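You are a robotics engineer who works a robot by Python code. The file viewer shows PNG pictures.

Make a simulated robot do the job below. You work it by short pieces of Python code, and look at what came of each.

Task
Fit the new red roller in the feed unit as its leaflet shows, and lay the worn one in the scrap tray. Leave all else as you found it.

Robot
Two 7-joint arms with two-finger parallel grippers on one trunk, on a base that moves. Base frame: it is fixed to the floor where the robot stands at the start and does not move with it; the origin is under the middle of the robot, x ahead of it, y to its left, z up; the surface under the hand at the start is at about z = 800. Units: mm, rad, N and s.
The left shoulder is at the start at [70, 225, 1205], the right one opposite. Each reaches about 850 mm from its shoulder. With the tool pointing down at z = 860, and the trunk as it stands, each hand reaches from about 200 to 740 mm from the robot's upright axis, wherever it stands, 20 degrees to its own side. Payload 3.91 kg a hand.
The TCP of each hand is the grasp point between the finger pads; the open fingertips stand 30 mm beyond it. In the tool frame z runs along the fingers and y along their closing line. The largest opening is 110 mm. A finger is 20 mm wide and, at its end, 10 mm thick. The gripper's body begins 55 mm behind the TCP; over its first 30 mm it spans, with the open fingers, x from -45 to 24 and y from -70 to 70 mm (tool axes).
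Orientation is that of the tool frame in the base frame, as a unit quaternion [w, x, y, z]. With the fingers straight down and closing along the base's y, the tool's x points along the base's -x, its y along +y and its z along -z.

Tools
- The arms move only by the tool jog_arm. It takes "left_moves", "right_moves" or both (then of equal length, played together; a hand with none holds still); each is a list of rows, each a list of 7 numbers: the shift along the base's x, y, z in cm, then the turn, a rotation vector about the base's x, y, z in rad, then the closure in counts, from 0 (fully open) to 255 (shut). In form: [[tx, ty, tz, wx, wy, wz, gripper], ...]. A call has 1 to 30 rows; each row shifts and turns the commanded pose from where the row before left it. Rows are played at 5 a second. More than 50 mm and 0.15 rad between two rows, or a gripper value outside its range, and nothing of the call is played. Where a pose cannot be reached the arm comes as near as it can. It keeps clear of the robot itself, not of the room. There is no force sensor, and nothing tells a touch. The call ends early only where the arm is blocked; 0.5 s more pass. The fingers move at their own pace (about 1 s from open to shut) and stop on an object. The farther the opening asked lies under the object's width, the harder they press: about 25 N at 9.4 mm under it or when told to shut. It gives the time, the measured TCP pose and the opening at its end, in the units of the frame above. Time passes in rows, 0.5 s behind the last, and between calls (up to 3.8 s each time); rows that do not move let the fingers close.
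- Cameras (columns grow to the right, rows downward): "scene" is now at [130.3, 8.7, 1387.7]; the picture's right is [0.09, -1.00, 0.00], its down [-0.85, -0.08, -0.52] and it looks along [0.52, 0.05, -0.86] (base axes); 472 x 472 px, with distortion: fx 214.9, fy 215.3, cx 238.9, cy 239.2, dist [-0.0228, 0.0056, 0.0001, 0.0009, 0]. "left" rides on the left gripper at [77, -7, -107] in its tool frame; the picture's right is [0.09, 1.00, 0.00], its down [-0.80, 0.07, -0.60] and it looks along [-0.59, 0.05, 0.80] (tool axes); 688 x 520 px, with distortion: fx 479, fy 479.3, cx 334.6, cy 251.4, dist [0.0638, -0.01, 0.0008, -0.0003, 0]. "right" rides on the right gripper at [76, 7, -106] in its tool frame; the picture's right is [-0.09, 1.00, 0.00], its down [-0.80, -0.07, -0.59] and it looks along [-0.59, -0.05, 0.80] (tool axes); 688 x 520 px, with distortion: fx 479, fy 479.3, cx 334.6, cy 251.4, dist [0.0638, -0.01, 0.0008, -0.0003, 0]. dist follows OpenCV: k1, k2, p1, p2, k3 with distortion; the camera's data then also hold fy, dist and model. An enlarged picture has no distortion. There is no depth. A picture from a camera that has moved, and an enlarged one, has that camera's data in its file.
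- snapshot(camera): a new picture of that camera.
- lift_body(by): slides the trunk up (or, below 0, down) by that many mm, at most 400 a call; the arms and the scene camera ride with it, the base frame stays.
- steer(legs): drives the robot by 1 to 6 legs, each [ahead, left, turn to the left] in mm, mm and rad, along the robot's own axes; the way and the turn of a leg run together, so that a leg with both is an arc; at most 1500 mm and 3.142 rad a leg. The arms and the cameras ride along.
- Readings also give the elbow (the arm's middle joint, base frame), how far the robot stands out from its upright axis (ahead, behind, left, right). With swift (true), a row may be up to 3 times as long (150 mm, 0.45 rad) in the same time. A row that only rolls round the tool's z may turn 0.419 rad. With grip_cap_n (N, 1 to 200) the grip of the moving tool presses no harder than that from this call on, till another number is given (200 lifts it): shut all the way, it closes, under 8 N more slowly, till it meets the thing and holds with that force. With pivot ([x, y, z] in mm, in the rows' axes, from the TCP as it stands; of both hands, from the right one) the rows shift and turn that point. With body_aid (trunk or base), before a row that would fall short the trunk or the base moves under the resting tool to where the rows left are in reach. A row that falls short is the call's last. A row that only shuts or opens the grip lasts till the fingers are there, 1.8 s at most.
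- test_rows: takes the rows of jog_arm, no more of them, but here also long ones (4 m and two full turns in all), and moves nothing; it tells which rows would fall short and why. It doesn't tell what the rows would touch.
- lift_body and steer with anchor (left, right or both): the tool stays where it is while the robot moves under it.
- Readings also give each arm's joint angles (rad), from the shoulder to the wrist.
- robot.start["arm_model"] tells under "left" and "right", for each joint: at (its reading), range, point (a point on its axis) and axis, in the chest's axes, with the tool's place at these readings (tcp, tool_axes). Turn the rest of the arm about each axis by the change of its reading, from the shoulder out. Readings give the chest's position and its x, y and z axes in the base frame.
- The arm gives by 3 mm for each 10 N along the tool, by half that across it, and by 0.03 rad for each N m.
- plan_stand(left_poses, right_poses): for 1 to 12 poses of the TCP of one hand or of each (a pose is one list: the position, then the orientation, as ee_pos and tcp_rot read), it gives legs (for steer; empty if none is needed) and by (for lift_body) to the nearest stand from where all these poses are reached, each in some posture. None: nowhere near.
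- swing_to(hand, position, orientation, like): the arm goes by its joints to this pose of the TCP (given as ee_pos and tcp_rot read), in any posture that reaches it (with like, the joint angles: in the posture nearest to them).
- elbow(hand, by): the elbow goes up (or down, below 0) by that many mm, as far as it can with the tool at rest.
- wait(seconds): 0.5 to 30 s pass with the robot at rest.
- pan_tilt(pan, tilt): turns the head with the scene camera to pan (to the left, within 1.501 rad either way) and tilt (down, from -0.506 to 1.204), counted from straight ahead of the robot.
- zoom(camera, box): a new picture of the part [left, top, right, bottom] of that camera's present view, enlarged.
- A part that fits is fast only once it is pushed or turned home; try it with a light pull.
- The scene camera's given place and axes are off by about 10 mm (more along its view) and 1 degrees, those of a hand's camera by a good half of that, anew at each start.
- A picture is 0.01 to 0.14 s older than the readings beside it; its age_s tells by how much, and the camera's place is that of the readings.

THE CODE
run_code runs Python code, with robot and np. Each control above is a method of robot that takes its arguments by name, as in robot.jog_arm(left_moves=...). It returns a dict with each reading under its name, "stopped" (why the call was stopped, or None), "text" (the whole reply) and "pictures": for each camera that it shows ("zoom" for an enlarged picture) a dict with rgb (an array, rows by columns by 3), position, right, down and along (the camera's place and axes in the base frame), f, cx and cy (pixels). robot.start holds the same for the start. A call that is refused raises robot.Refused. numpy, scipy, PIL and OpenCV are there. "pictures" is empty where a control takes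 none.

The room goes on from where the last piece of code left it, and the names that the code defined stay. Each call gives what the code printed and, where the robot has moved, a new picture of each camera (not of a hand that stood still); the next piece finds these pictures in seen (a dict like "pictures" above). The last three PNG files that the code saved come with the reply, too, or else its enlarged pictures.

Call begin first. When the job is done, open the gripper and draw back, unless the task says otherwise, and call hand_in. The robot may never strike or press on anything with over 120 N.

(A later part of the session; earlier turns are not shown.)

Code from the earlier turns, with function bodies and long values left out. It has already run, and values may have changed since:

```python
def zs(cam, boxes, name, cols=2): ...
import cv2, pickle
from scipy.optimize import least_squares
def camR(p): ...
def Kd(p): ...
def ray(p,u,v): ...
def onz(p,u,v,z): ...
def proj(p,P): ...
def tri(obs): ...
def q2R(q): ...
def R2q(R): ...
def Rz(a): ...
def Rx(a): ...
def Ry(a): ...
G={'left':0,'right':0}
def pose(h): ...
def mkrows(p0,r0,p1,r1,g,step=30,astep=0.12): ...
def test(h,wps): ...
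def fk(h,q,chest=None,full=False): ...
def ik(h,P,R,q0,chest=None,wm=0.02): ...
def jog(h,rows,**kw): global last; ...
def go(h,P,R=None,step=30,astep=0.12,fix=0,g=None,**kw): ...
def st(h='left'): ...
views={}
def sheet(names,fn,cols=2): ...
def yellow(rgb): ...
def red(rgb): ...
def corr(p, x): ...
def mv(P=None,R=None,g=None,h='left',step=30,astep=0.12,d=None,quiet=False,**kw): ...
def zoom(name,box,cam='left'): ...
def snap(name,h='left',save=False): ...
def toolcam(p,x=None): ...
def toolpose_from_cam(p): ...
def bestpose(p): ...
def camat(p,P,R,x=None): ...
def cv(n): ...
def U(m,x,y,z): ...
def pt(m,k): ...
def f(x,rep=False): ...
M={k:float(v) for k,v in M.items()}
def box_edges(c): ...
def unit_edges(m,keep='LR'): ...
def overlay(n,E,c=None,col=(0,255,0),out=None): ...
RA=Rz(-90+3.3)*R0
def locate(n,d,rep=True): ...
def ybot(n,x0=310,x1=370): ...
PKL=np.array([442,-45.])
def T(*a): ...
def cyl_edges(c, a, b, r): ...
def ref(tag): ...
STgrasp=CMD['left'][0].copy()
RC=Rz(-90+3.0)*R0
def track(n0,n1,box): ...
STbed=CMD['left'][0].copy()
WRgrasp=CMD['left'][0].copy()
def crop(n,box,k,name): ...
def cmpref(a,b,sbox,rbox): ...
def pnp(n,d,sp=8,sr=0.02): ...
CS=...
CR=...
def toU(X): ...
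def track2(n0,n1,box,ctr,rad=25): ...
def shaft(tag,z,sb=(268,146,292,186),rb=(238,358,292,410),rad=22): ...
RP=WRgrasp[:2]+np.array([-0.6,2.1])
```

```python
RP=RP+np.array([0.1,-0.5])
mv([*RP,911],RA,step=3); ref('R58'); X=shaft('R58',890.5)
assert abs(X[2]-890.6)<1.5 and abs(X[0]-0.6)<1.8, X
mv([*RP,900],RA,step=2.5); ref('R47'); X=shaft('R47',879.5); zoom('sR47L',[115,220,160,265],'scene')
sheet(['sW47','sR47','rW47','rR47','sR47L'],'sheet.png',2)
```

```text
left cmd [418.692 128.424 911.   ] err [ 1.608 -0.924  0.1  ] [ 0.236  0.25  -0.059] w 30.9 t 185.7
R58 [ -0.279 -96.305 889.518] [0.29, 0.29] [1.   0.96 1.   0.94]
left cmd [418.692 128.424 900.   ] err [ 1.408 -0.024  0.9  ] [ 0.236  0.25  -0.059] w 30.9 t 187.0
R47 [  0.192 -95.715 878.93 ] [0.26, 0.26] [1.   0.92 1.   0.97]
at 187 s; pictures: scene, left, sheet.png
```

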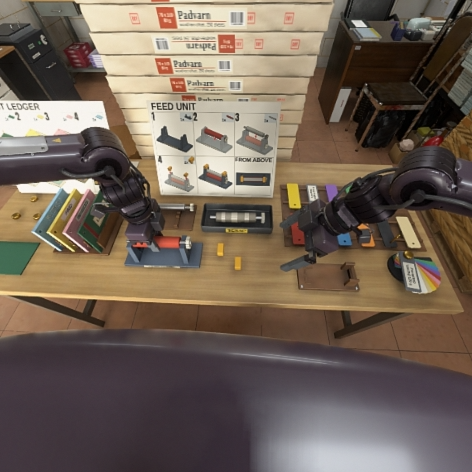

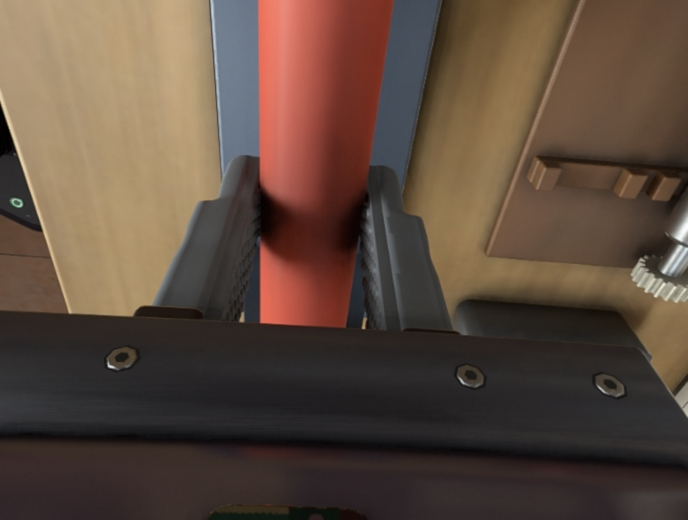

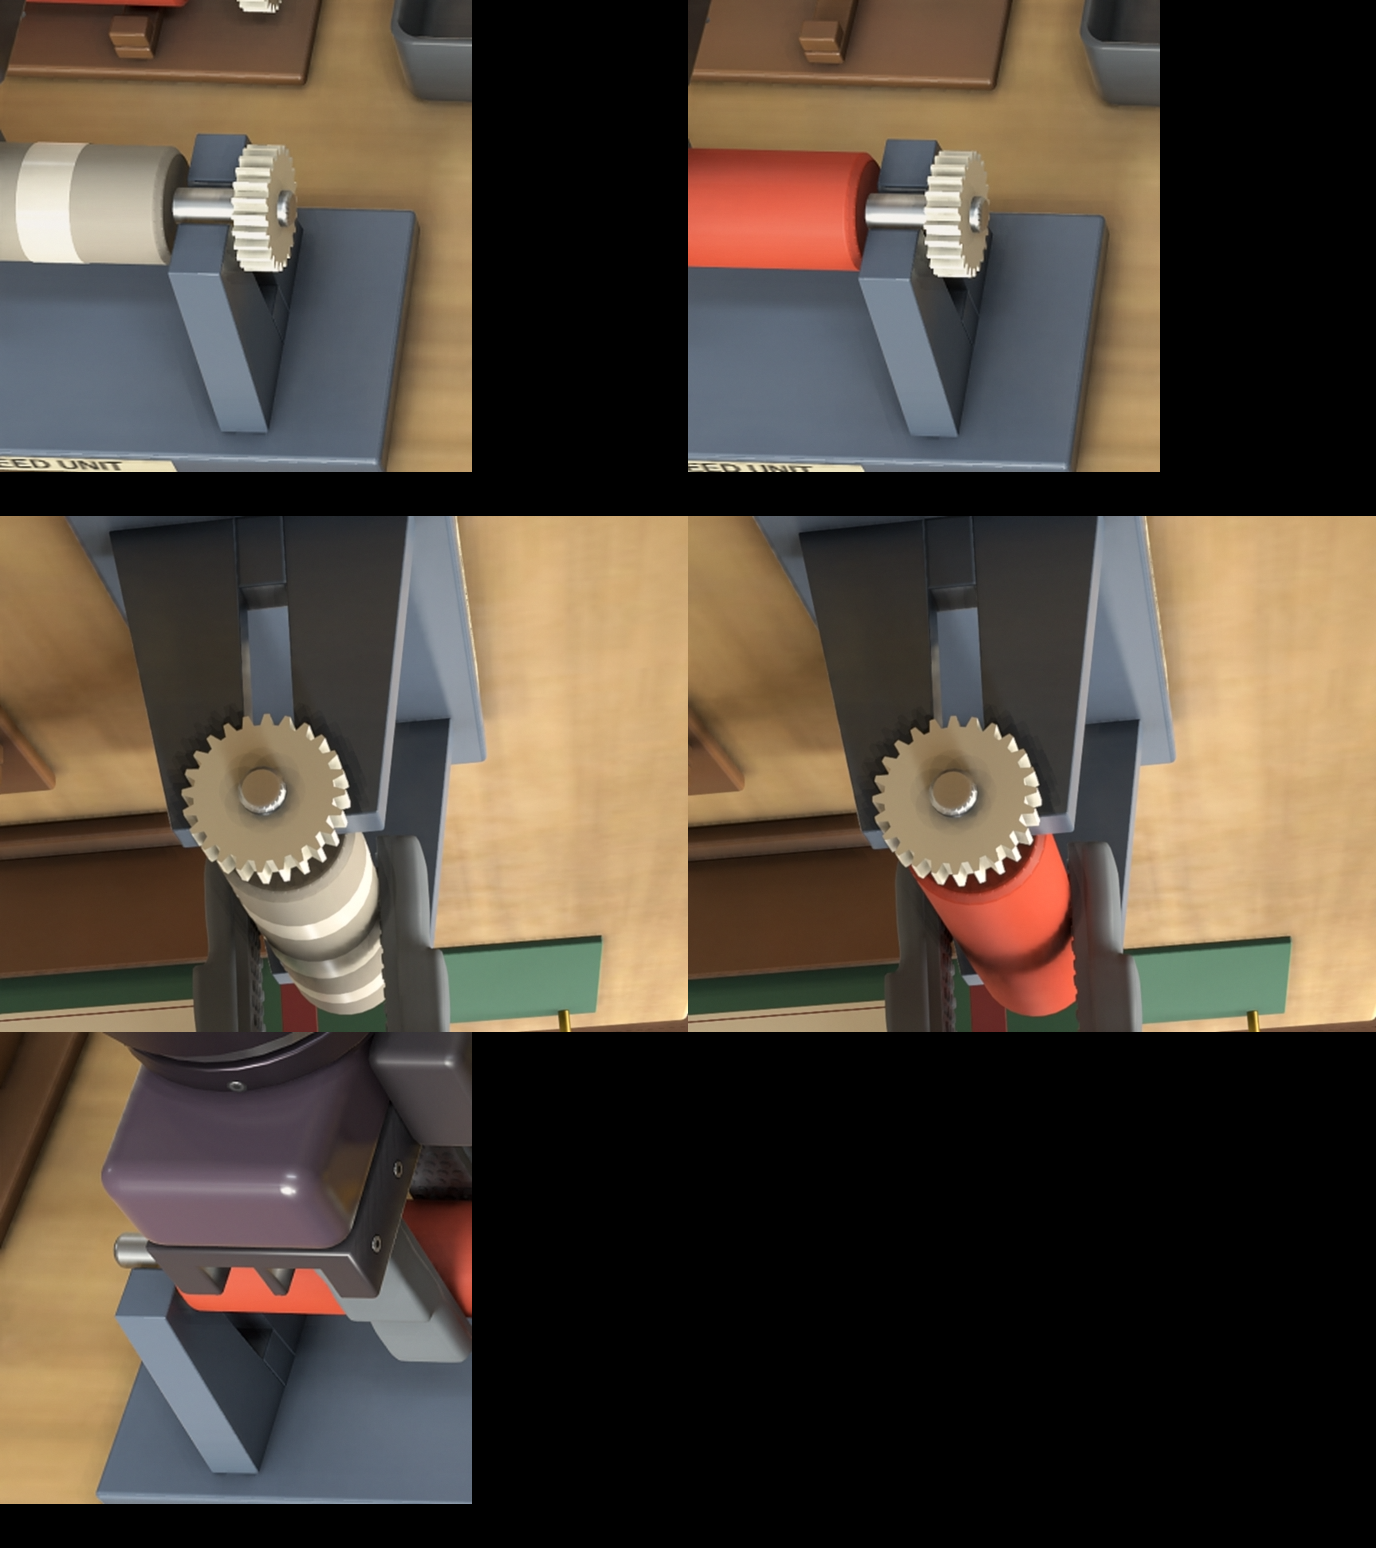

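```python
RP=RP+np.array([0.2,0.2])
for z in (890,878,865,856):
    mv([*RP,z],RA,step=3); tag=f'R{z}'; ref(tag); X=shaft(tag,z-21)
    assert abs(X[2]-(z-21))<2, X
for t,z in (('W_pre',832),('W0',832),('W6',838)): shaft(t,z)
mv([*RP,853.5],RA); ref('R853'); shaft('R853',832.5)
sheet(['sW0','sR853','rW0','rR853'],'sheet.png',2)
```

```text
left cmd [418.892 128.624 890.   ] err [ 0.708 -0.324  0.9  ] [0.241 0.088 0.103] w 30.9 t 188.3
R890 [ -0.143 -95.65  869.419] [0.28, 0.28] [1.   0.9  1.   0.96]
left cmd [418.892 128.624 878.   ] err [0.408 0.176 0.8  ] [0.241 0.088 0.103] w 30.9 t 189.4
R878 [ -0.198 -96.234 857.12 ] [0.23, 0.23] [0.99 0.88 0.98 0.92]
left cmd [418.892 128.624 865.   ] err [0.308 0.576 1.3  ] [0.236 0.25  0.024] w 30.9 t 190.8
R865 [ -0.276 -96.176 843.741] [0.17, 0.17] [0.98 0.88 0.84 0.91]
left cmd [418.892 128.624 856.   ] err [ 0.008  0.176 -0.5  ] [0.162 0.005 0.024] w 30.9 t 191.9
R856 [ -0.18  -96.633 833.81 ] [0.32, 0.32] [0.98 0.86 0.83 0.91]
W_pre [ -0.162 -96.768 836.053] [1.07, 1.07] [0.98 0.85 0.78 0.92]
W0 [  0.549 -96.063 832.002] [0.2, 0.2] [0.98 0.84 0.85 0.9 ]
W6 [  0.562 -96.408 837.882] [0.21, 0.21] [0.98 0.87 0.8  0.91]
left cmd [418.892 128.624 853.5  ] err [ 1.008 -0.124  1.6  ] [ 0.074  0.245 -0.059] w 30.9 t 192.3
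R853 [ -0.208 -96.541 832.034] [0.28, 0.28] [0.98 0.85 0.83 0.92]
at 192 s; pictures: scene, left, sheet.png
```

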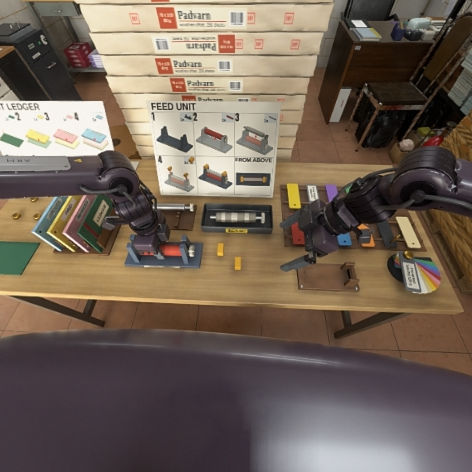

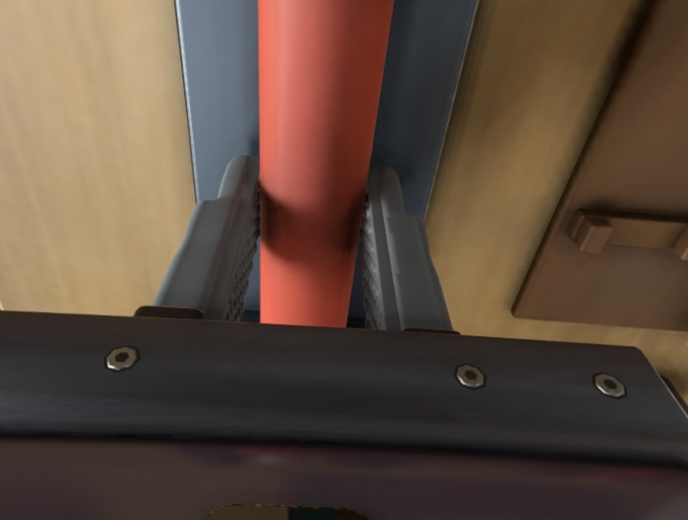

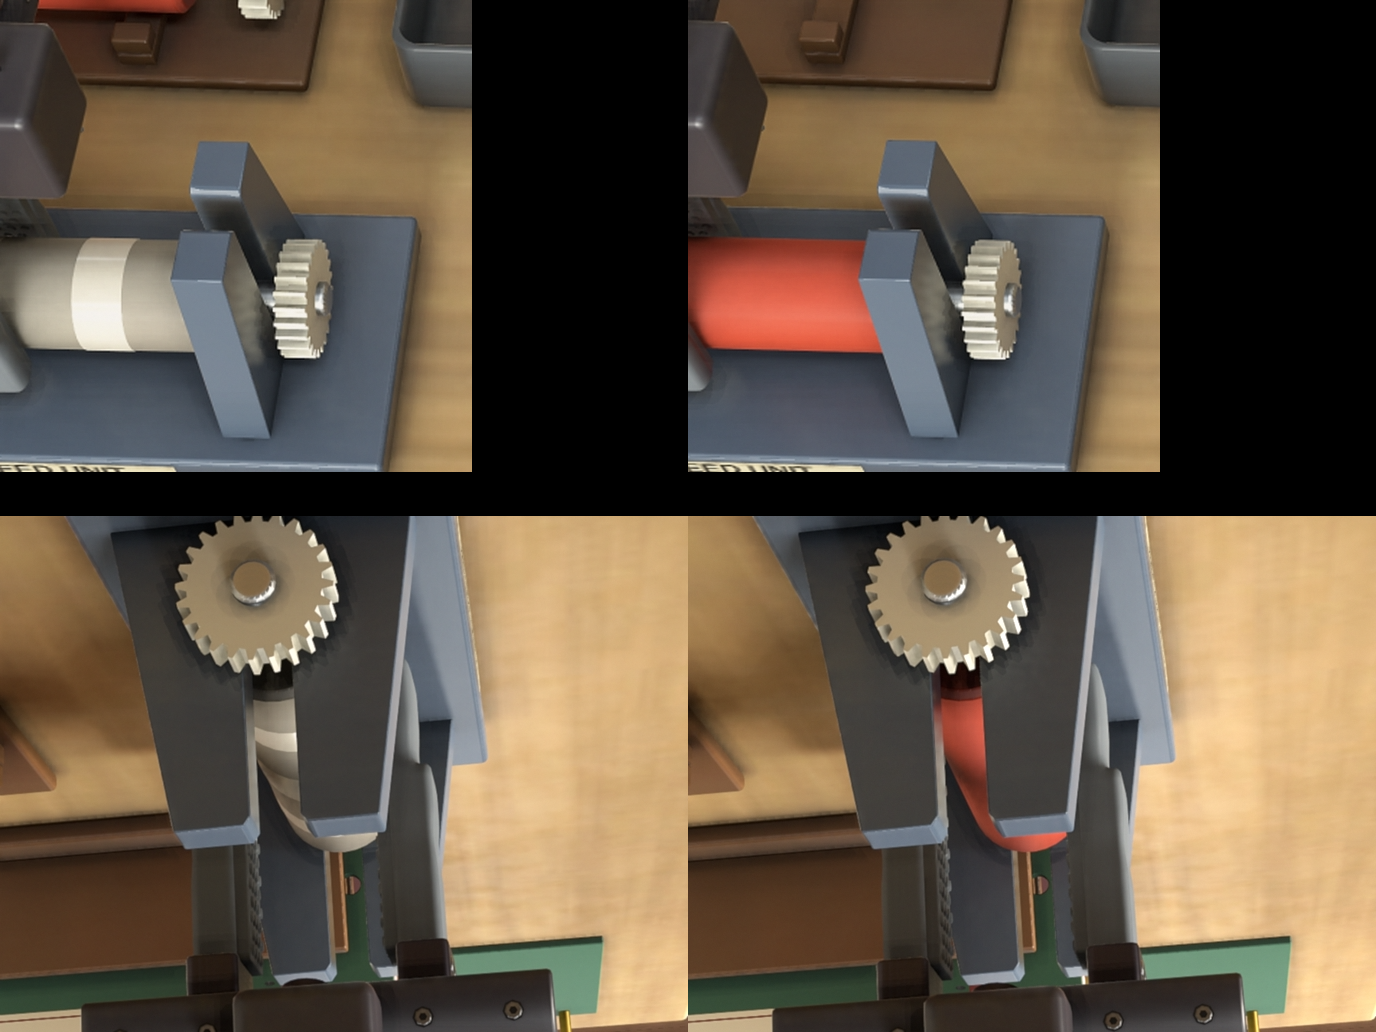

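```python
mv([*RP,852],RA); ref('R852'); shaft('R852',832)
mv([*RP,853],RA)
jog('left',[[0,0,0,0,0,0,g] for g in (195,185,175,165,150,140)]); G['left']=140
last=robot.wait(seconds=0.8); ref('Rrel'); shaft('Rrel',832)
mv([*RP,900],RA,step=12); snap('v55'); mv([*RP,950],RA,g=172)
mv([*STbed[:2],950],RC); mv([*STbed[:2],900],RC,step=15); snap('v56')
crop('v42',[220,0,420,330],2,'c'); crop('v56',[220,0,420,330],2,'d'); crop('v43',[220,0,420,330],2,'a'); crop('v55',[220,0,420,330],2,'b')
sheet(list('abcd'),'sheet.png')
print(track('v42','v56',[275,245,345,320]))
```

```text
left cmd [418.892 128.624 852.   ] err [ 1.008 -0.024  3.1  ] [ 0.074  0.245 -0.059] w 30.9 t 192.6
R852 [ -0.186 -96.438 831.975] [0.3, 0.3] [0.98 0.83 0.81 0.92]
left cmd [418.892 128.624 853.   ] err [ 1.008 -0.024  2.1  ] [ 0.157  0.167 -0.059] w 30.9 t 192.9
Rrel [ -0.3   -97.132 835.403] [0.83, 0.83] [0.98 0.85 0.79 0.9 ]
left cmd [418.892 128.624 900.   ] err [0.308 0.176 1.8  ] [-0.079 -0.083  0.024] w 49.6 t 196.9
left cmd [418.892 128.624 950.   ] err [ 0.608 -0.224  0.1  ] [-0.079 -0.083  0.024] w 35.4 t 197.8
left cmd [594.057 164.204 950.   ] err [ 0.843 -1.204  0.4  ] [0.    0.    0.324] w 35.4 t 199.6
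left cmd [594.057 164.204 900.   ] err [2.143 0.696 2.   ] [ 0.075  0.245 -0.324] w 35.4 t 200.7
[ 0.39  -1.905  0.965]
at 201 s; pictures: scene, left, sheet.png
```

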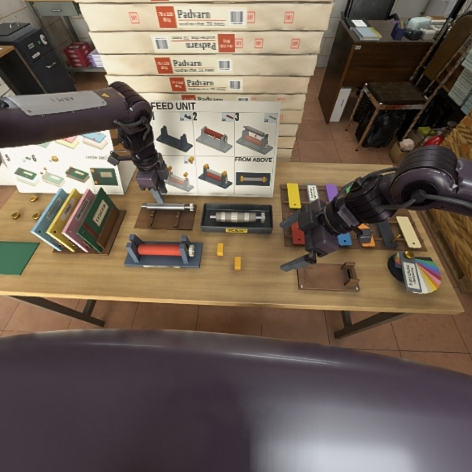

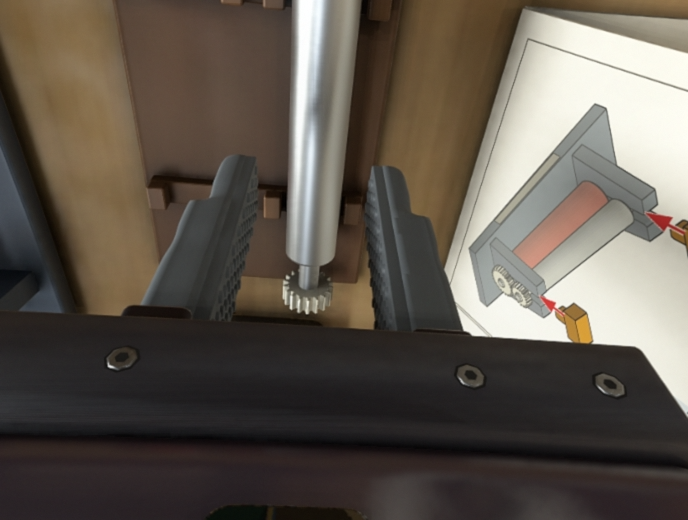

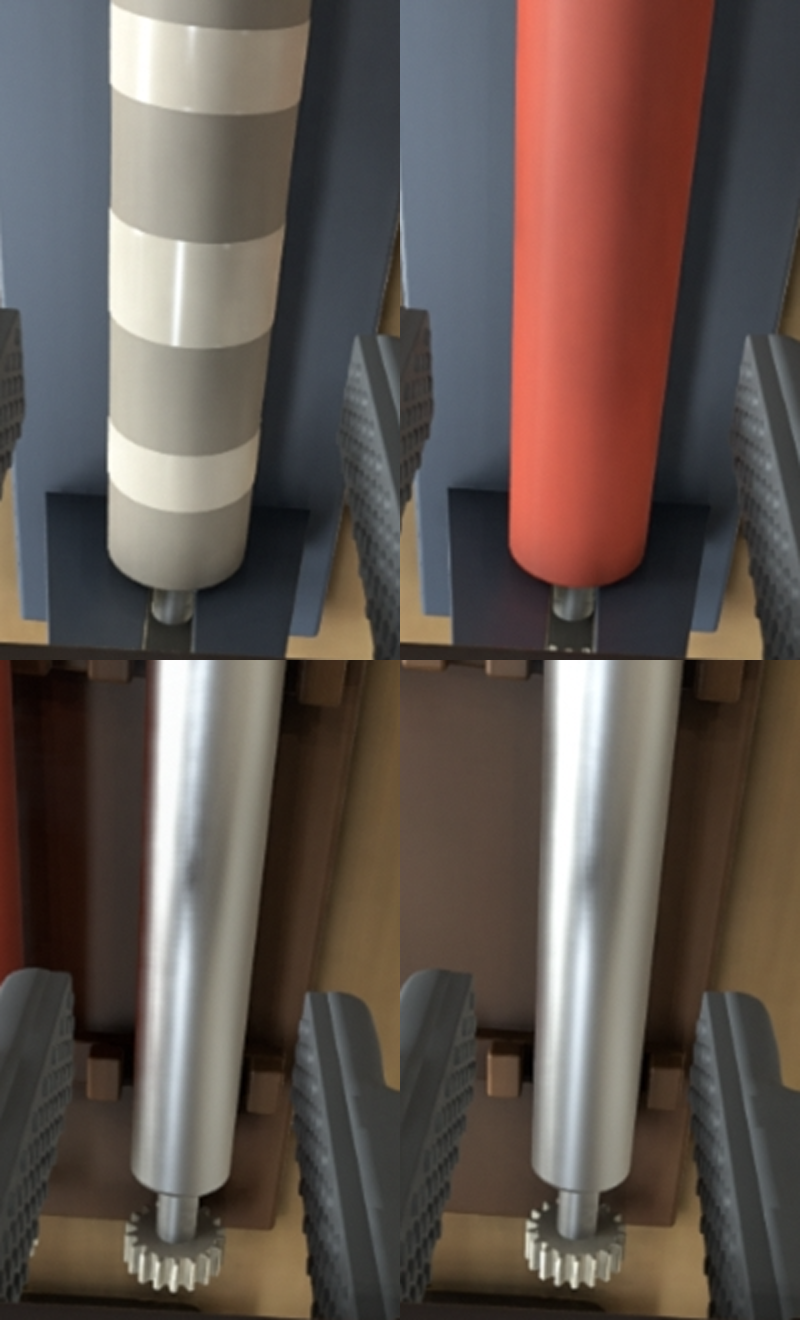

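```python
mv([*STbed[:2],842.3],RC,step=8); snap('v57')
mv(g=255); snap('v58')
mv(d=[0,0,12],step=4); mv([*STbed[:2],940],RC,step=15)
SP=STgrasp[:2].copy()
mv([*SP,940],RA,step=20); mv([*SP,920],RA,step=6); ref('T39'); snap('v59')
for t,z in (('S20',880),('S29',889),('S38',898),('T39',899)): shaft(t,z)
sheet(['sS38','sT39','rS38','rT39','lS38','lT39'],'sheet.png',2)
```

```text
left cmd [594.057 164.204 842.3  ] err [1.943 0.196 1.5  ] [ 0.079  0.083 -0.324] w 35.4 t 202.6
left cmd [594.057 164.204 842.3  ] err [ 1.443 -0.104  1.7  ] [ 0.075  0.245 -0.324] w 23.3 t 203.6
left cmd [594.057 164.204 854.3  ] err [1.643 0.196 2.3  ] [ 0.075  0.245 -0.245] w 23.3 t 204.6
left cmd [594.057 164.204 940.   ] err [-1.357 -0.104  1.6  ] [ 0.075  0.245 -0.324] w 23.3 t 206.2
left cmd [419.792 126.824 940.   ] err [ 0.908 -0.324  0.7  ] [-0.005  0.162 -0.059] w 23.3 t 208.5
left cmd [419.792 126.824 920.   ] err [1.608 0.676 1.1  ] [ 0.079  0.083 -0.059] w 23.3 t 209.5
S20 [  0.323 -95.692 879.398] [0.08, 0.08] [0.98 0.89 0.99 0.97]
S29 [  0.275 -95.789 888.727] [0.09, 0.09] [0.98 0.95 0.99 0.94]
S38 [  0.189 -95.079 898.141] [0.06, 0.06] [0.98 0.97 0.99 0.95]
T39 [  1.339 -95.208 896.808] [0.4, 0.4] [0.98 0.98 0.99 0.98]
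at 210 s; pictures: scene, left, sheet.png
```

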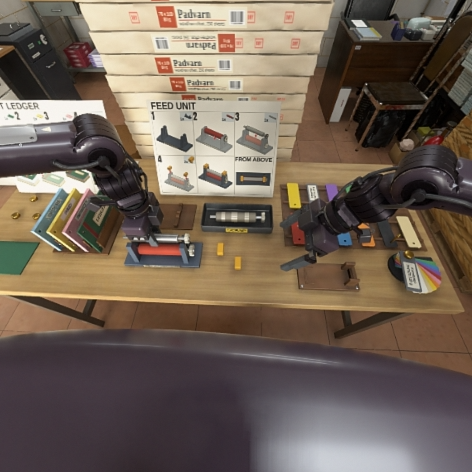

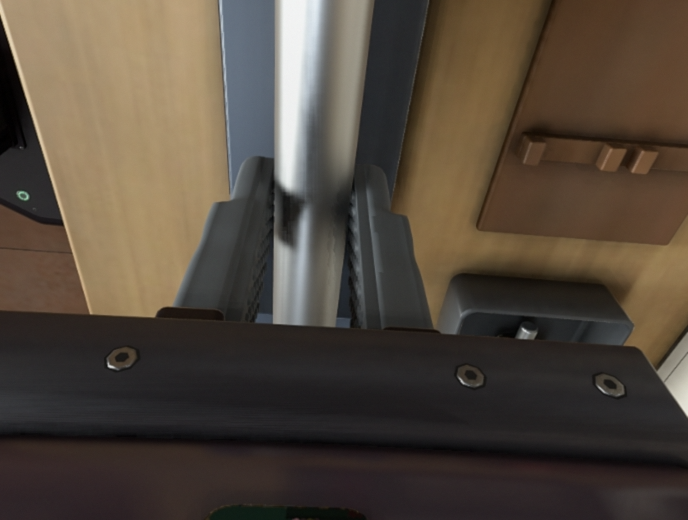

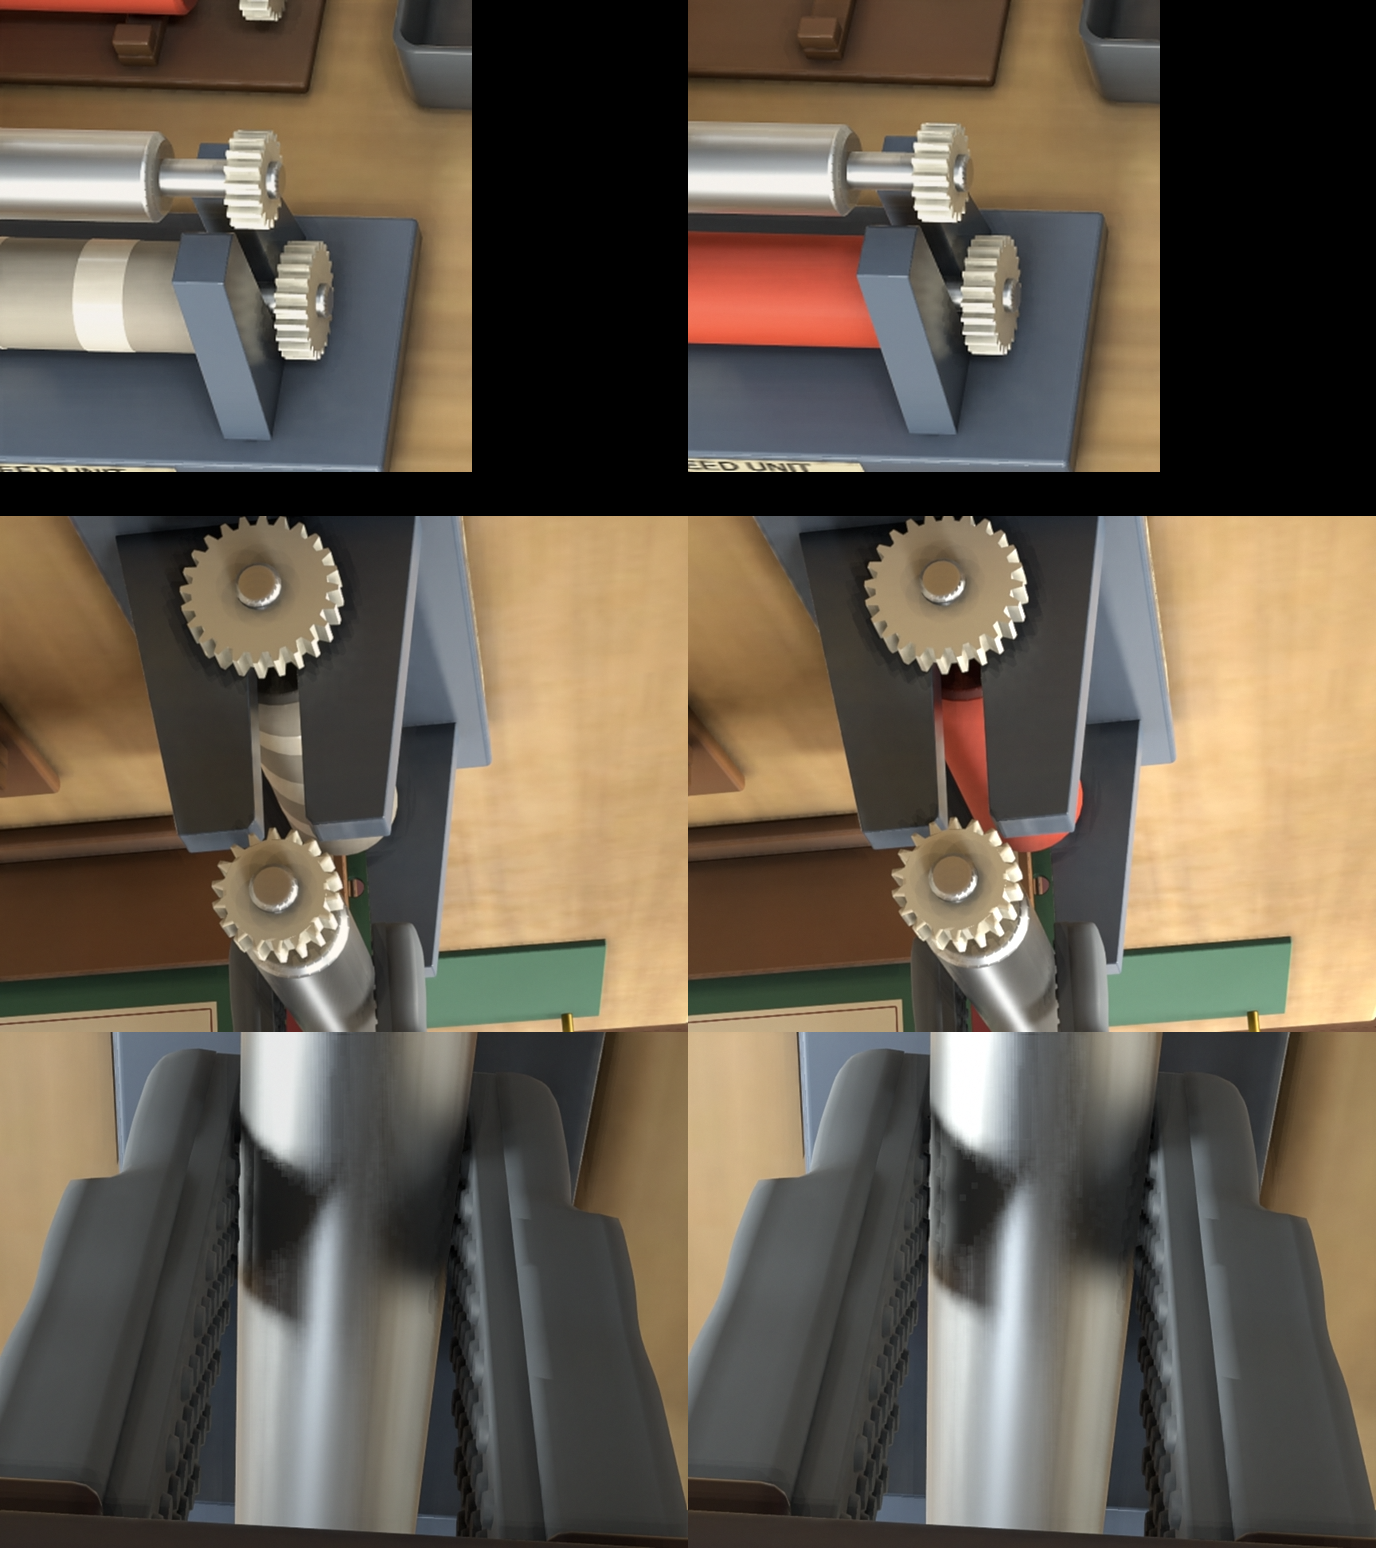

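```python
SP=SP+np.array([-0.5,0])
for z in (912,902,892):
    mv([*SP,z],RA,step=2.5); tag=f'T{z}'; ref(tag); X=shaft(tag,z-23)
    assert abs(X[2]-(z-23))<2, X
sheet(['sT902','sT892','rT902','rT892'],'sheet.png',2)
```

```text
left cmd [419.292 126.824 912.   ] err [1.008 0.276 1.   ] [ 0.079  0.083 -0.059] w 23.3 t 210.6
T912 [  0.754 -95.443 888.982] [0.42, 0.42] [0.98 0.96 0.99 0.96]
left cmd [419.292 126.824 902.   ] err [ 0.808 -1.324  1.   ] [-0.005  0.162 -0.059] w 23.3 t 211.9
T902 [  0.71  -95.834 879.325] [0.43, 0.43] [0.98 0.9  0.99 0.94]
left cmd [419.292 126.824 892.   ] err [ 0.708 -0.824  0.9  ] [ 0.079  0.083 -0.221] w 23.3 t 213.0
T892 [  0.289 -95.17  869.051] [0.43, 0.43] [0.98 0.91 0.99 0.97]
at 213 s; pictures: scene, left, sheet.png
```

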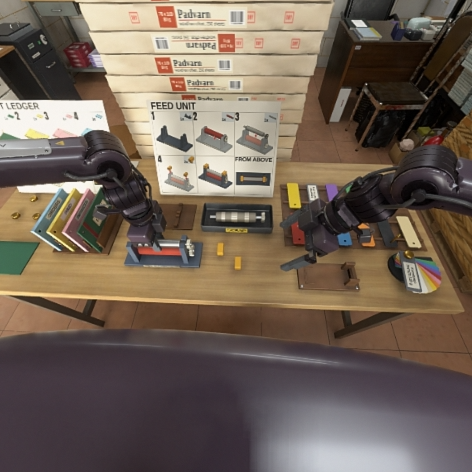

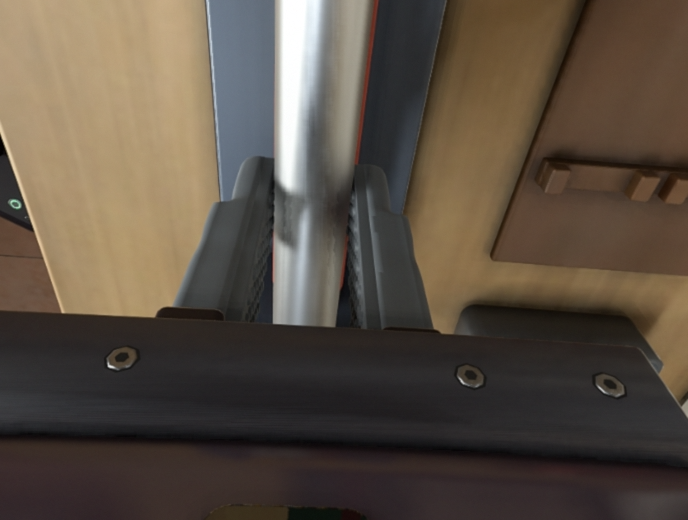

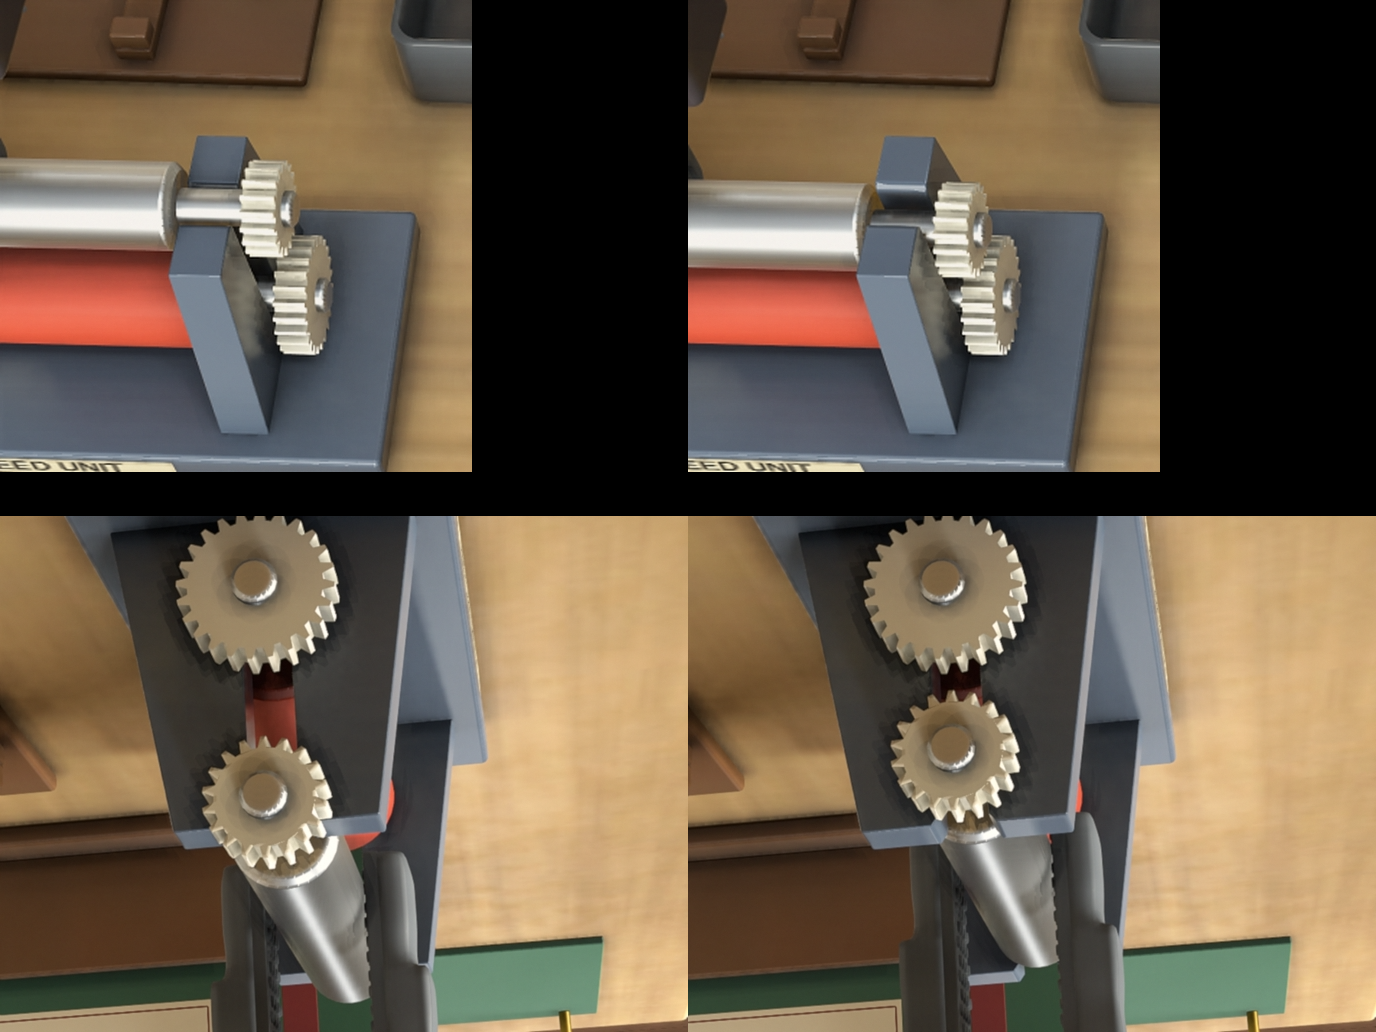

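```python
GB=[295,205,365,258]
for z in (887,884.5,883):
    mv([*SP,z],RA,step=1.5); tag=f'T{z}'; ref(tag); X=shaft(tag,z-23); zoom('g'+tag,[273,195,383,278],'right')
sheet(['gT887','gT884.5','gT883','rS0'],'sheet.png',2)
```

```text
left cmd [419.292 126.824 887.   ] err [ 0.008  0.276 -0.2  ] [ 0.079  0.083 -0.221] w 23.3 t 214.0
T887 [ -0.231 -95.02  864.092] [0.12, 0.12] [0.98 0.92 0.99 0.95]
left cmd [419.292 126.824 884.5  ] err [ 0.508 -0.124  1.2  ] [ 0.162  0.005 -0.138] w 23.3 t 214.7
T884.5 [  0.144 -95.301 861.978] [0.13, 0.13] [0.98 0.92 0.99 0.94]
left cmd [419.292 126.824 883.   ] err [1.108 1.376 0.8  ] [ 0.162  0.005 -0.138] w 23.3 t 215.2
T883 [  0.153 -94.956 860.101] [0.14, 0.14] [0.98 0.92 0.99 0.94]
at 215 s; pictures: scene, left, sheet.png
```

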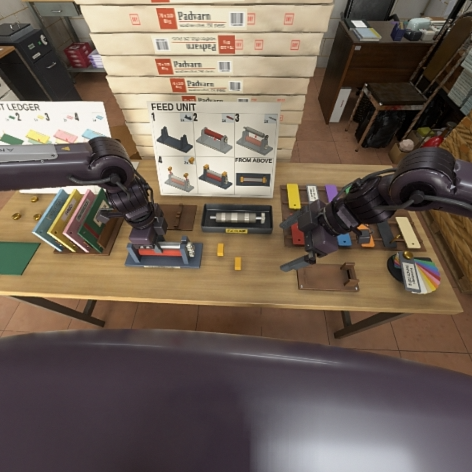

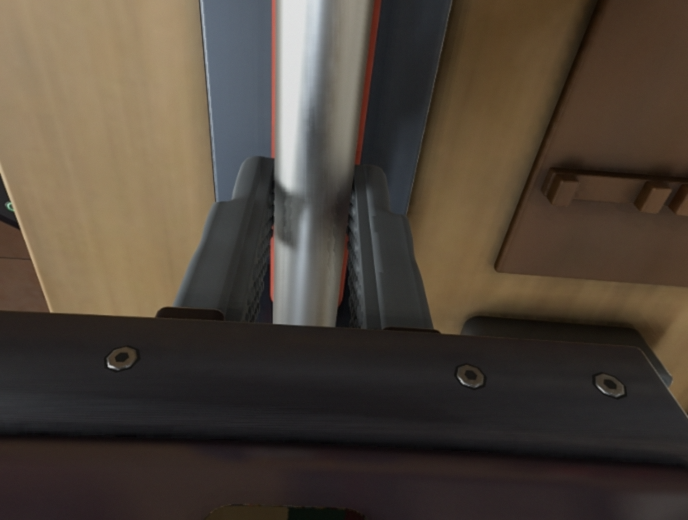

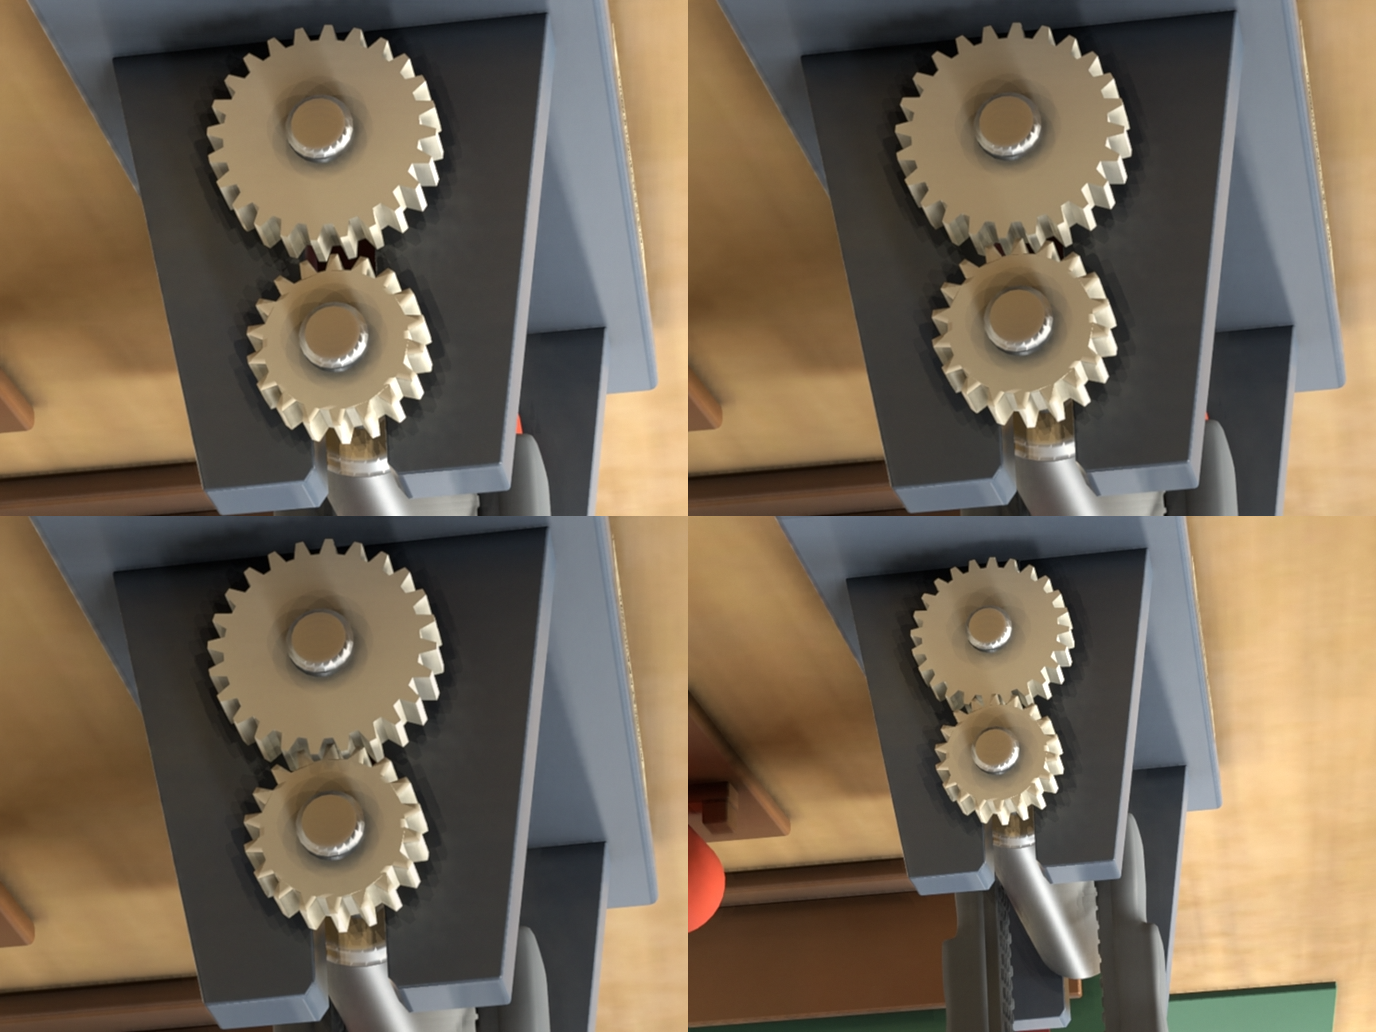

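```python
SP=SP+np.array([0,-0.9])
mv([*SP,882.5],RA); ref('Ta'); shaft('Ta',860)
mv([*SP,881.2],RA); ref('Tb'); shaft('Tb',860)
mv([*SP,882],RA)
jog('left',[[0,0,0,0,0,0,g] for g in (210,200,190,175,160,150)]); G['left']=150
last=robot.wait(seconds=0.8); ref('Tc'); shaft('Tc',860)
mv([*SP,920],RA,step=12); snap('v60'); mv([*SP,960],RA,g=125); ref('Td'); shaft('Td',860)
zoom('gTd',[273,195,383,278],'right'); zoom('sTdfull',[120,210,210,280],'scene')
sheet(['sS_pre','sTd','gTd','sTdfull','v38','v60'],'sheet.png',2)
```

```text
left cmd [419.292 125.924 882.5  ] err [ 0.908 -0.824  1.6  ] [ 0.     0.    -0.138] w 23.3 t 215.7
Ta [  0.132 -96.813 859.747] [0.11, 0.11] [0.98 0.92 0.99 0.94]
left cmd [419.292 125.924 881.2  ] err [ 1.008 -0.824  2.9  ] [ 0.     0.    -0.138] w 23.3 t 216.1
Tb [  0.308 -96.797 859.621] [0.12, 0.12] [0.98 0.93 0.99 0.94]
left cmd [419.292 125.924 882.   ] err [ 0.908 -0.824  2.1  ] [ 0.     0.    -0.138] w 23.3 t 216.4
Tc [  0.346 -96.777 859.65 ] [0.14, 0.14] [0.98 0.92 0.99 0.94]
left cmd [419.292 125.924 920.   ] err [ 1.408 -1.324  1.3  ] [-0.009  0.324 -0.138] w 45.9 t 221.1
left cmd [419.292 125.924 960.   ] err [ 1.208 -0.924  0.4  ] [-0.079 -0.083 -0.221] w 56.8 t 222.0
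Td [  0.458 -96.779 859.824] [0.25, 0.25] [0.98 0.92 0.99 0.92]
at 222 s; pictures: scene, left, sheet.png
```

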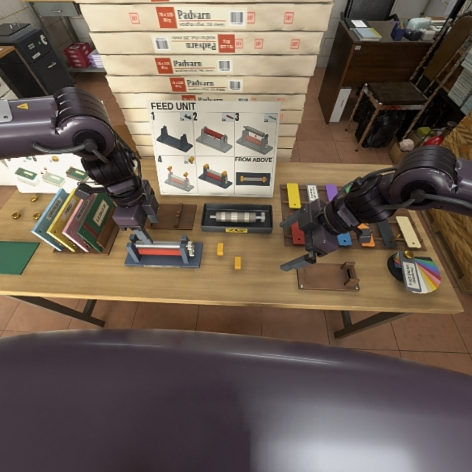

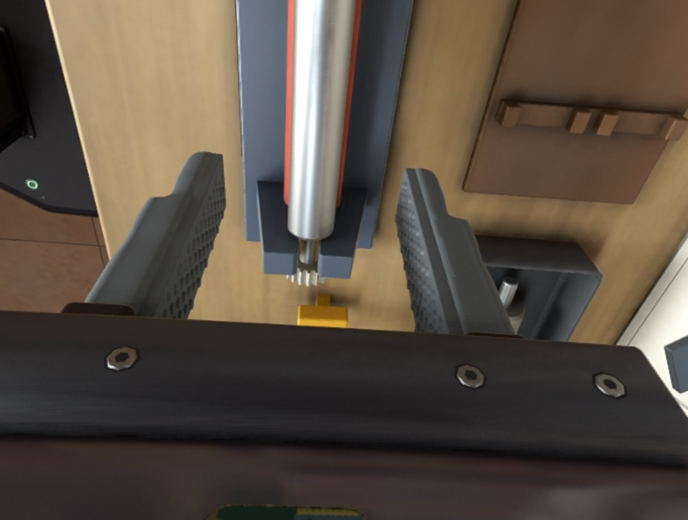

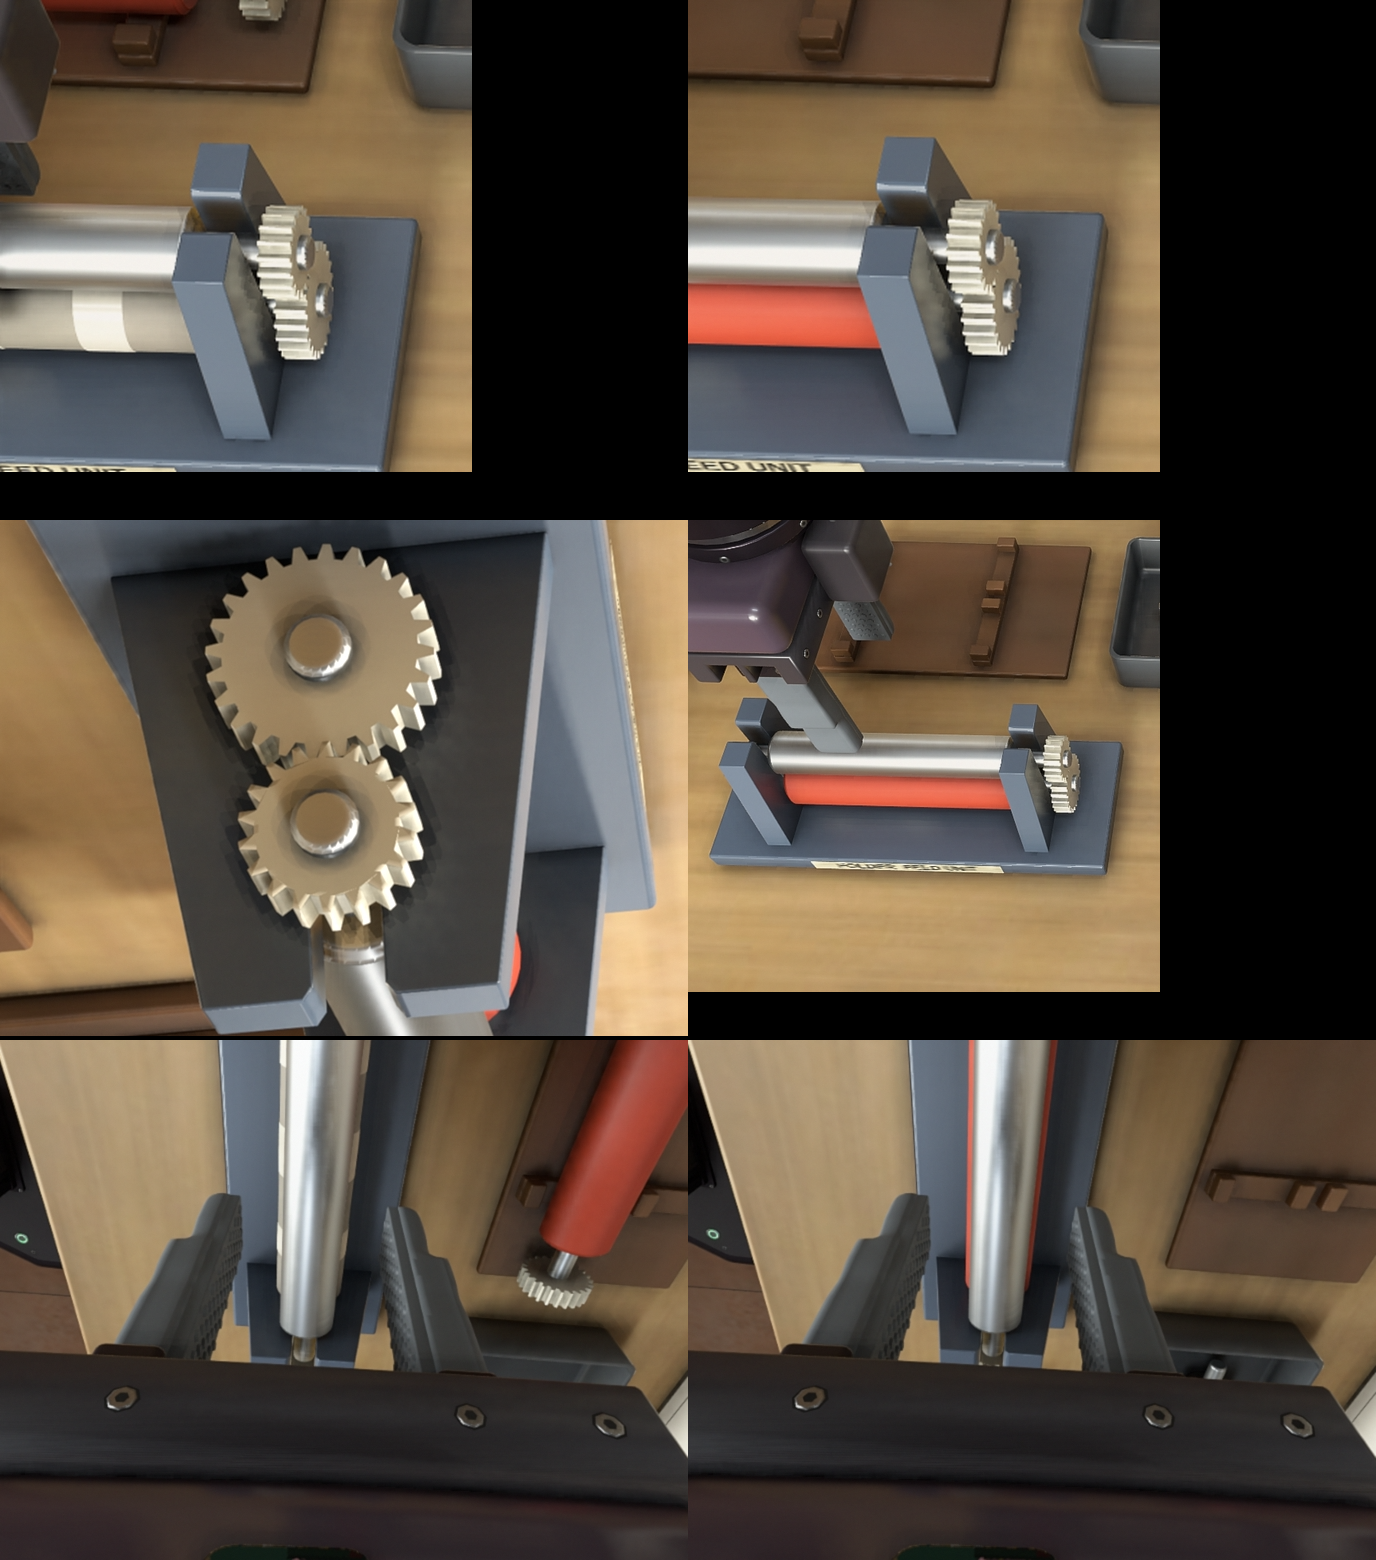

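```python
KB=[200,110,420,276]
mv([*PKL,960],RA,g=125); mv([*PKL,875],RA,step=20); snap('v61'); mv([*PKL,846.3],RA,step=8); zoom('z62',KB)
print(track2('z34','z62',[150,100,560,410],(0,0),60), track2('z30','z62',[190,105,510,380],(0,0),60))
sheet(['z34','z62','z30','z29'],'sheet.png')
```

```text
left cmd [442. -45. 960.] err [ 2.7 -0.2  1.4] [ 0.     0.    -0.059] w 56.8 t 224.2
left cmd [442. -45. 875.] err [ 1.4 -1.   1.3] [ 0.162  0.005 -0.138] w 56.8 t 225.7
left cmd [442.  -45.  846.3] err [ 2.1 -0.8  0.7] [ 0.157  0.167 -0.059] w 56.8 t 226.9
[  4.922 -14.525   0.981] [-10.41   -6.854   0.687]
at 227 s; pictures: scene, left, sheet.png
```

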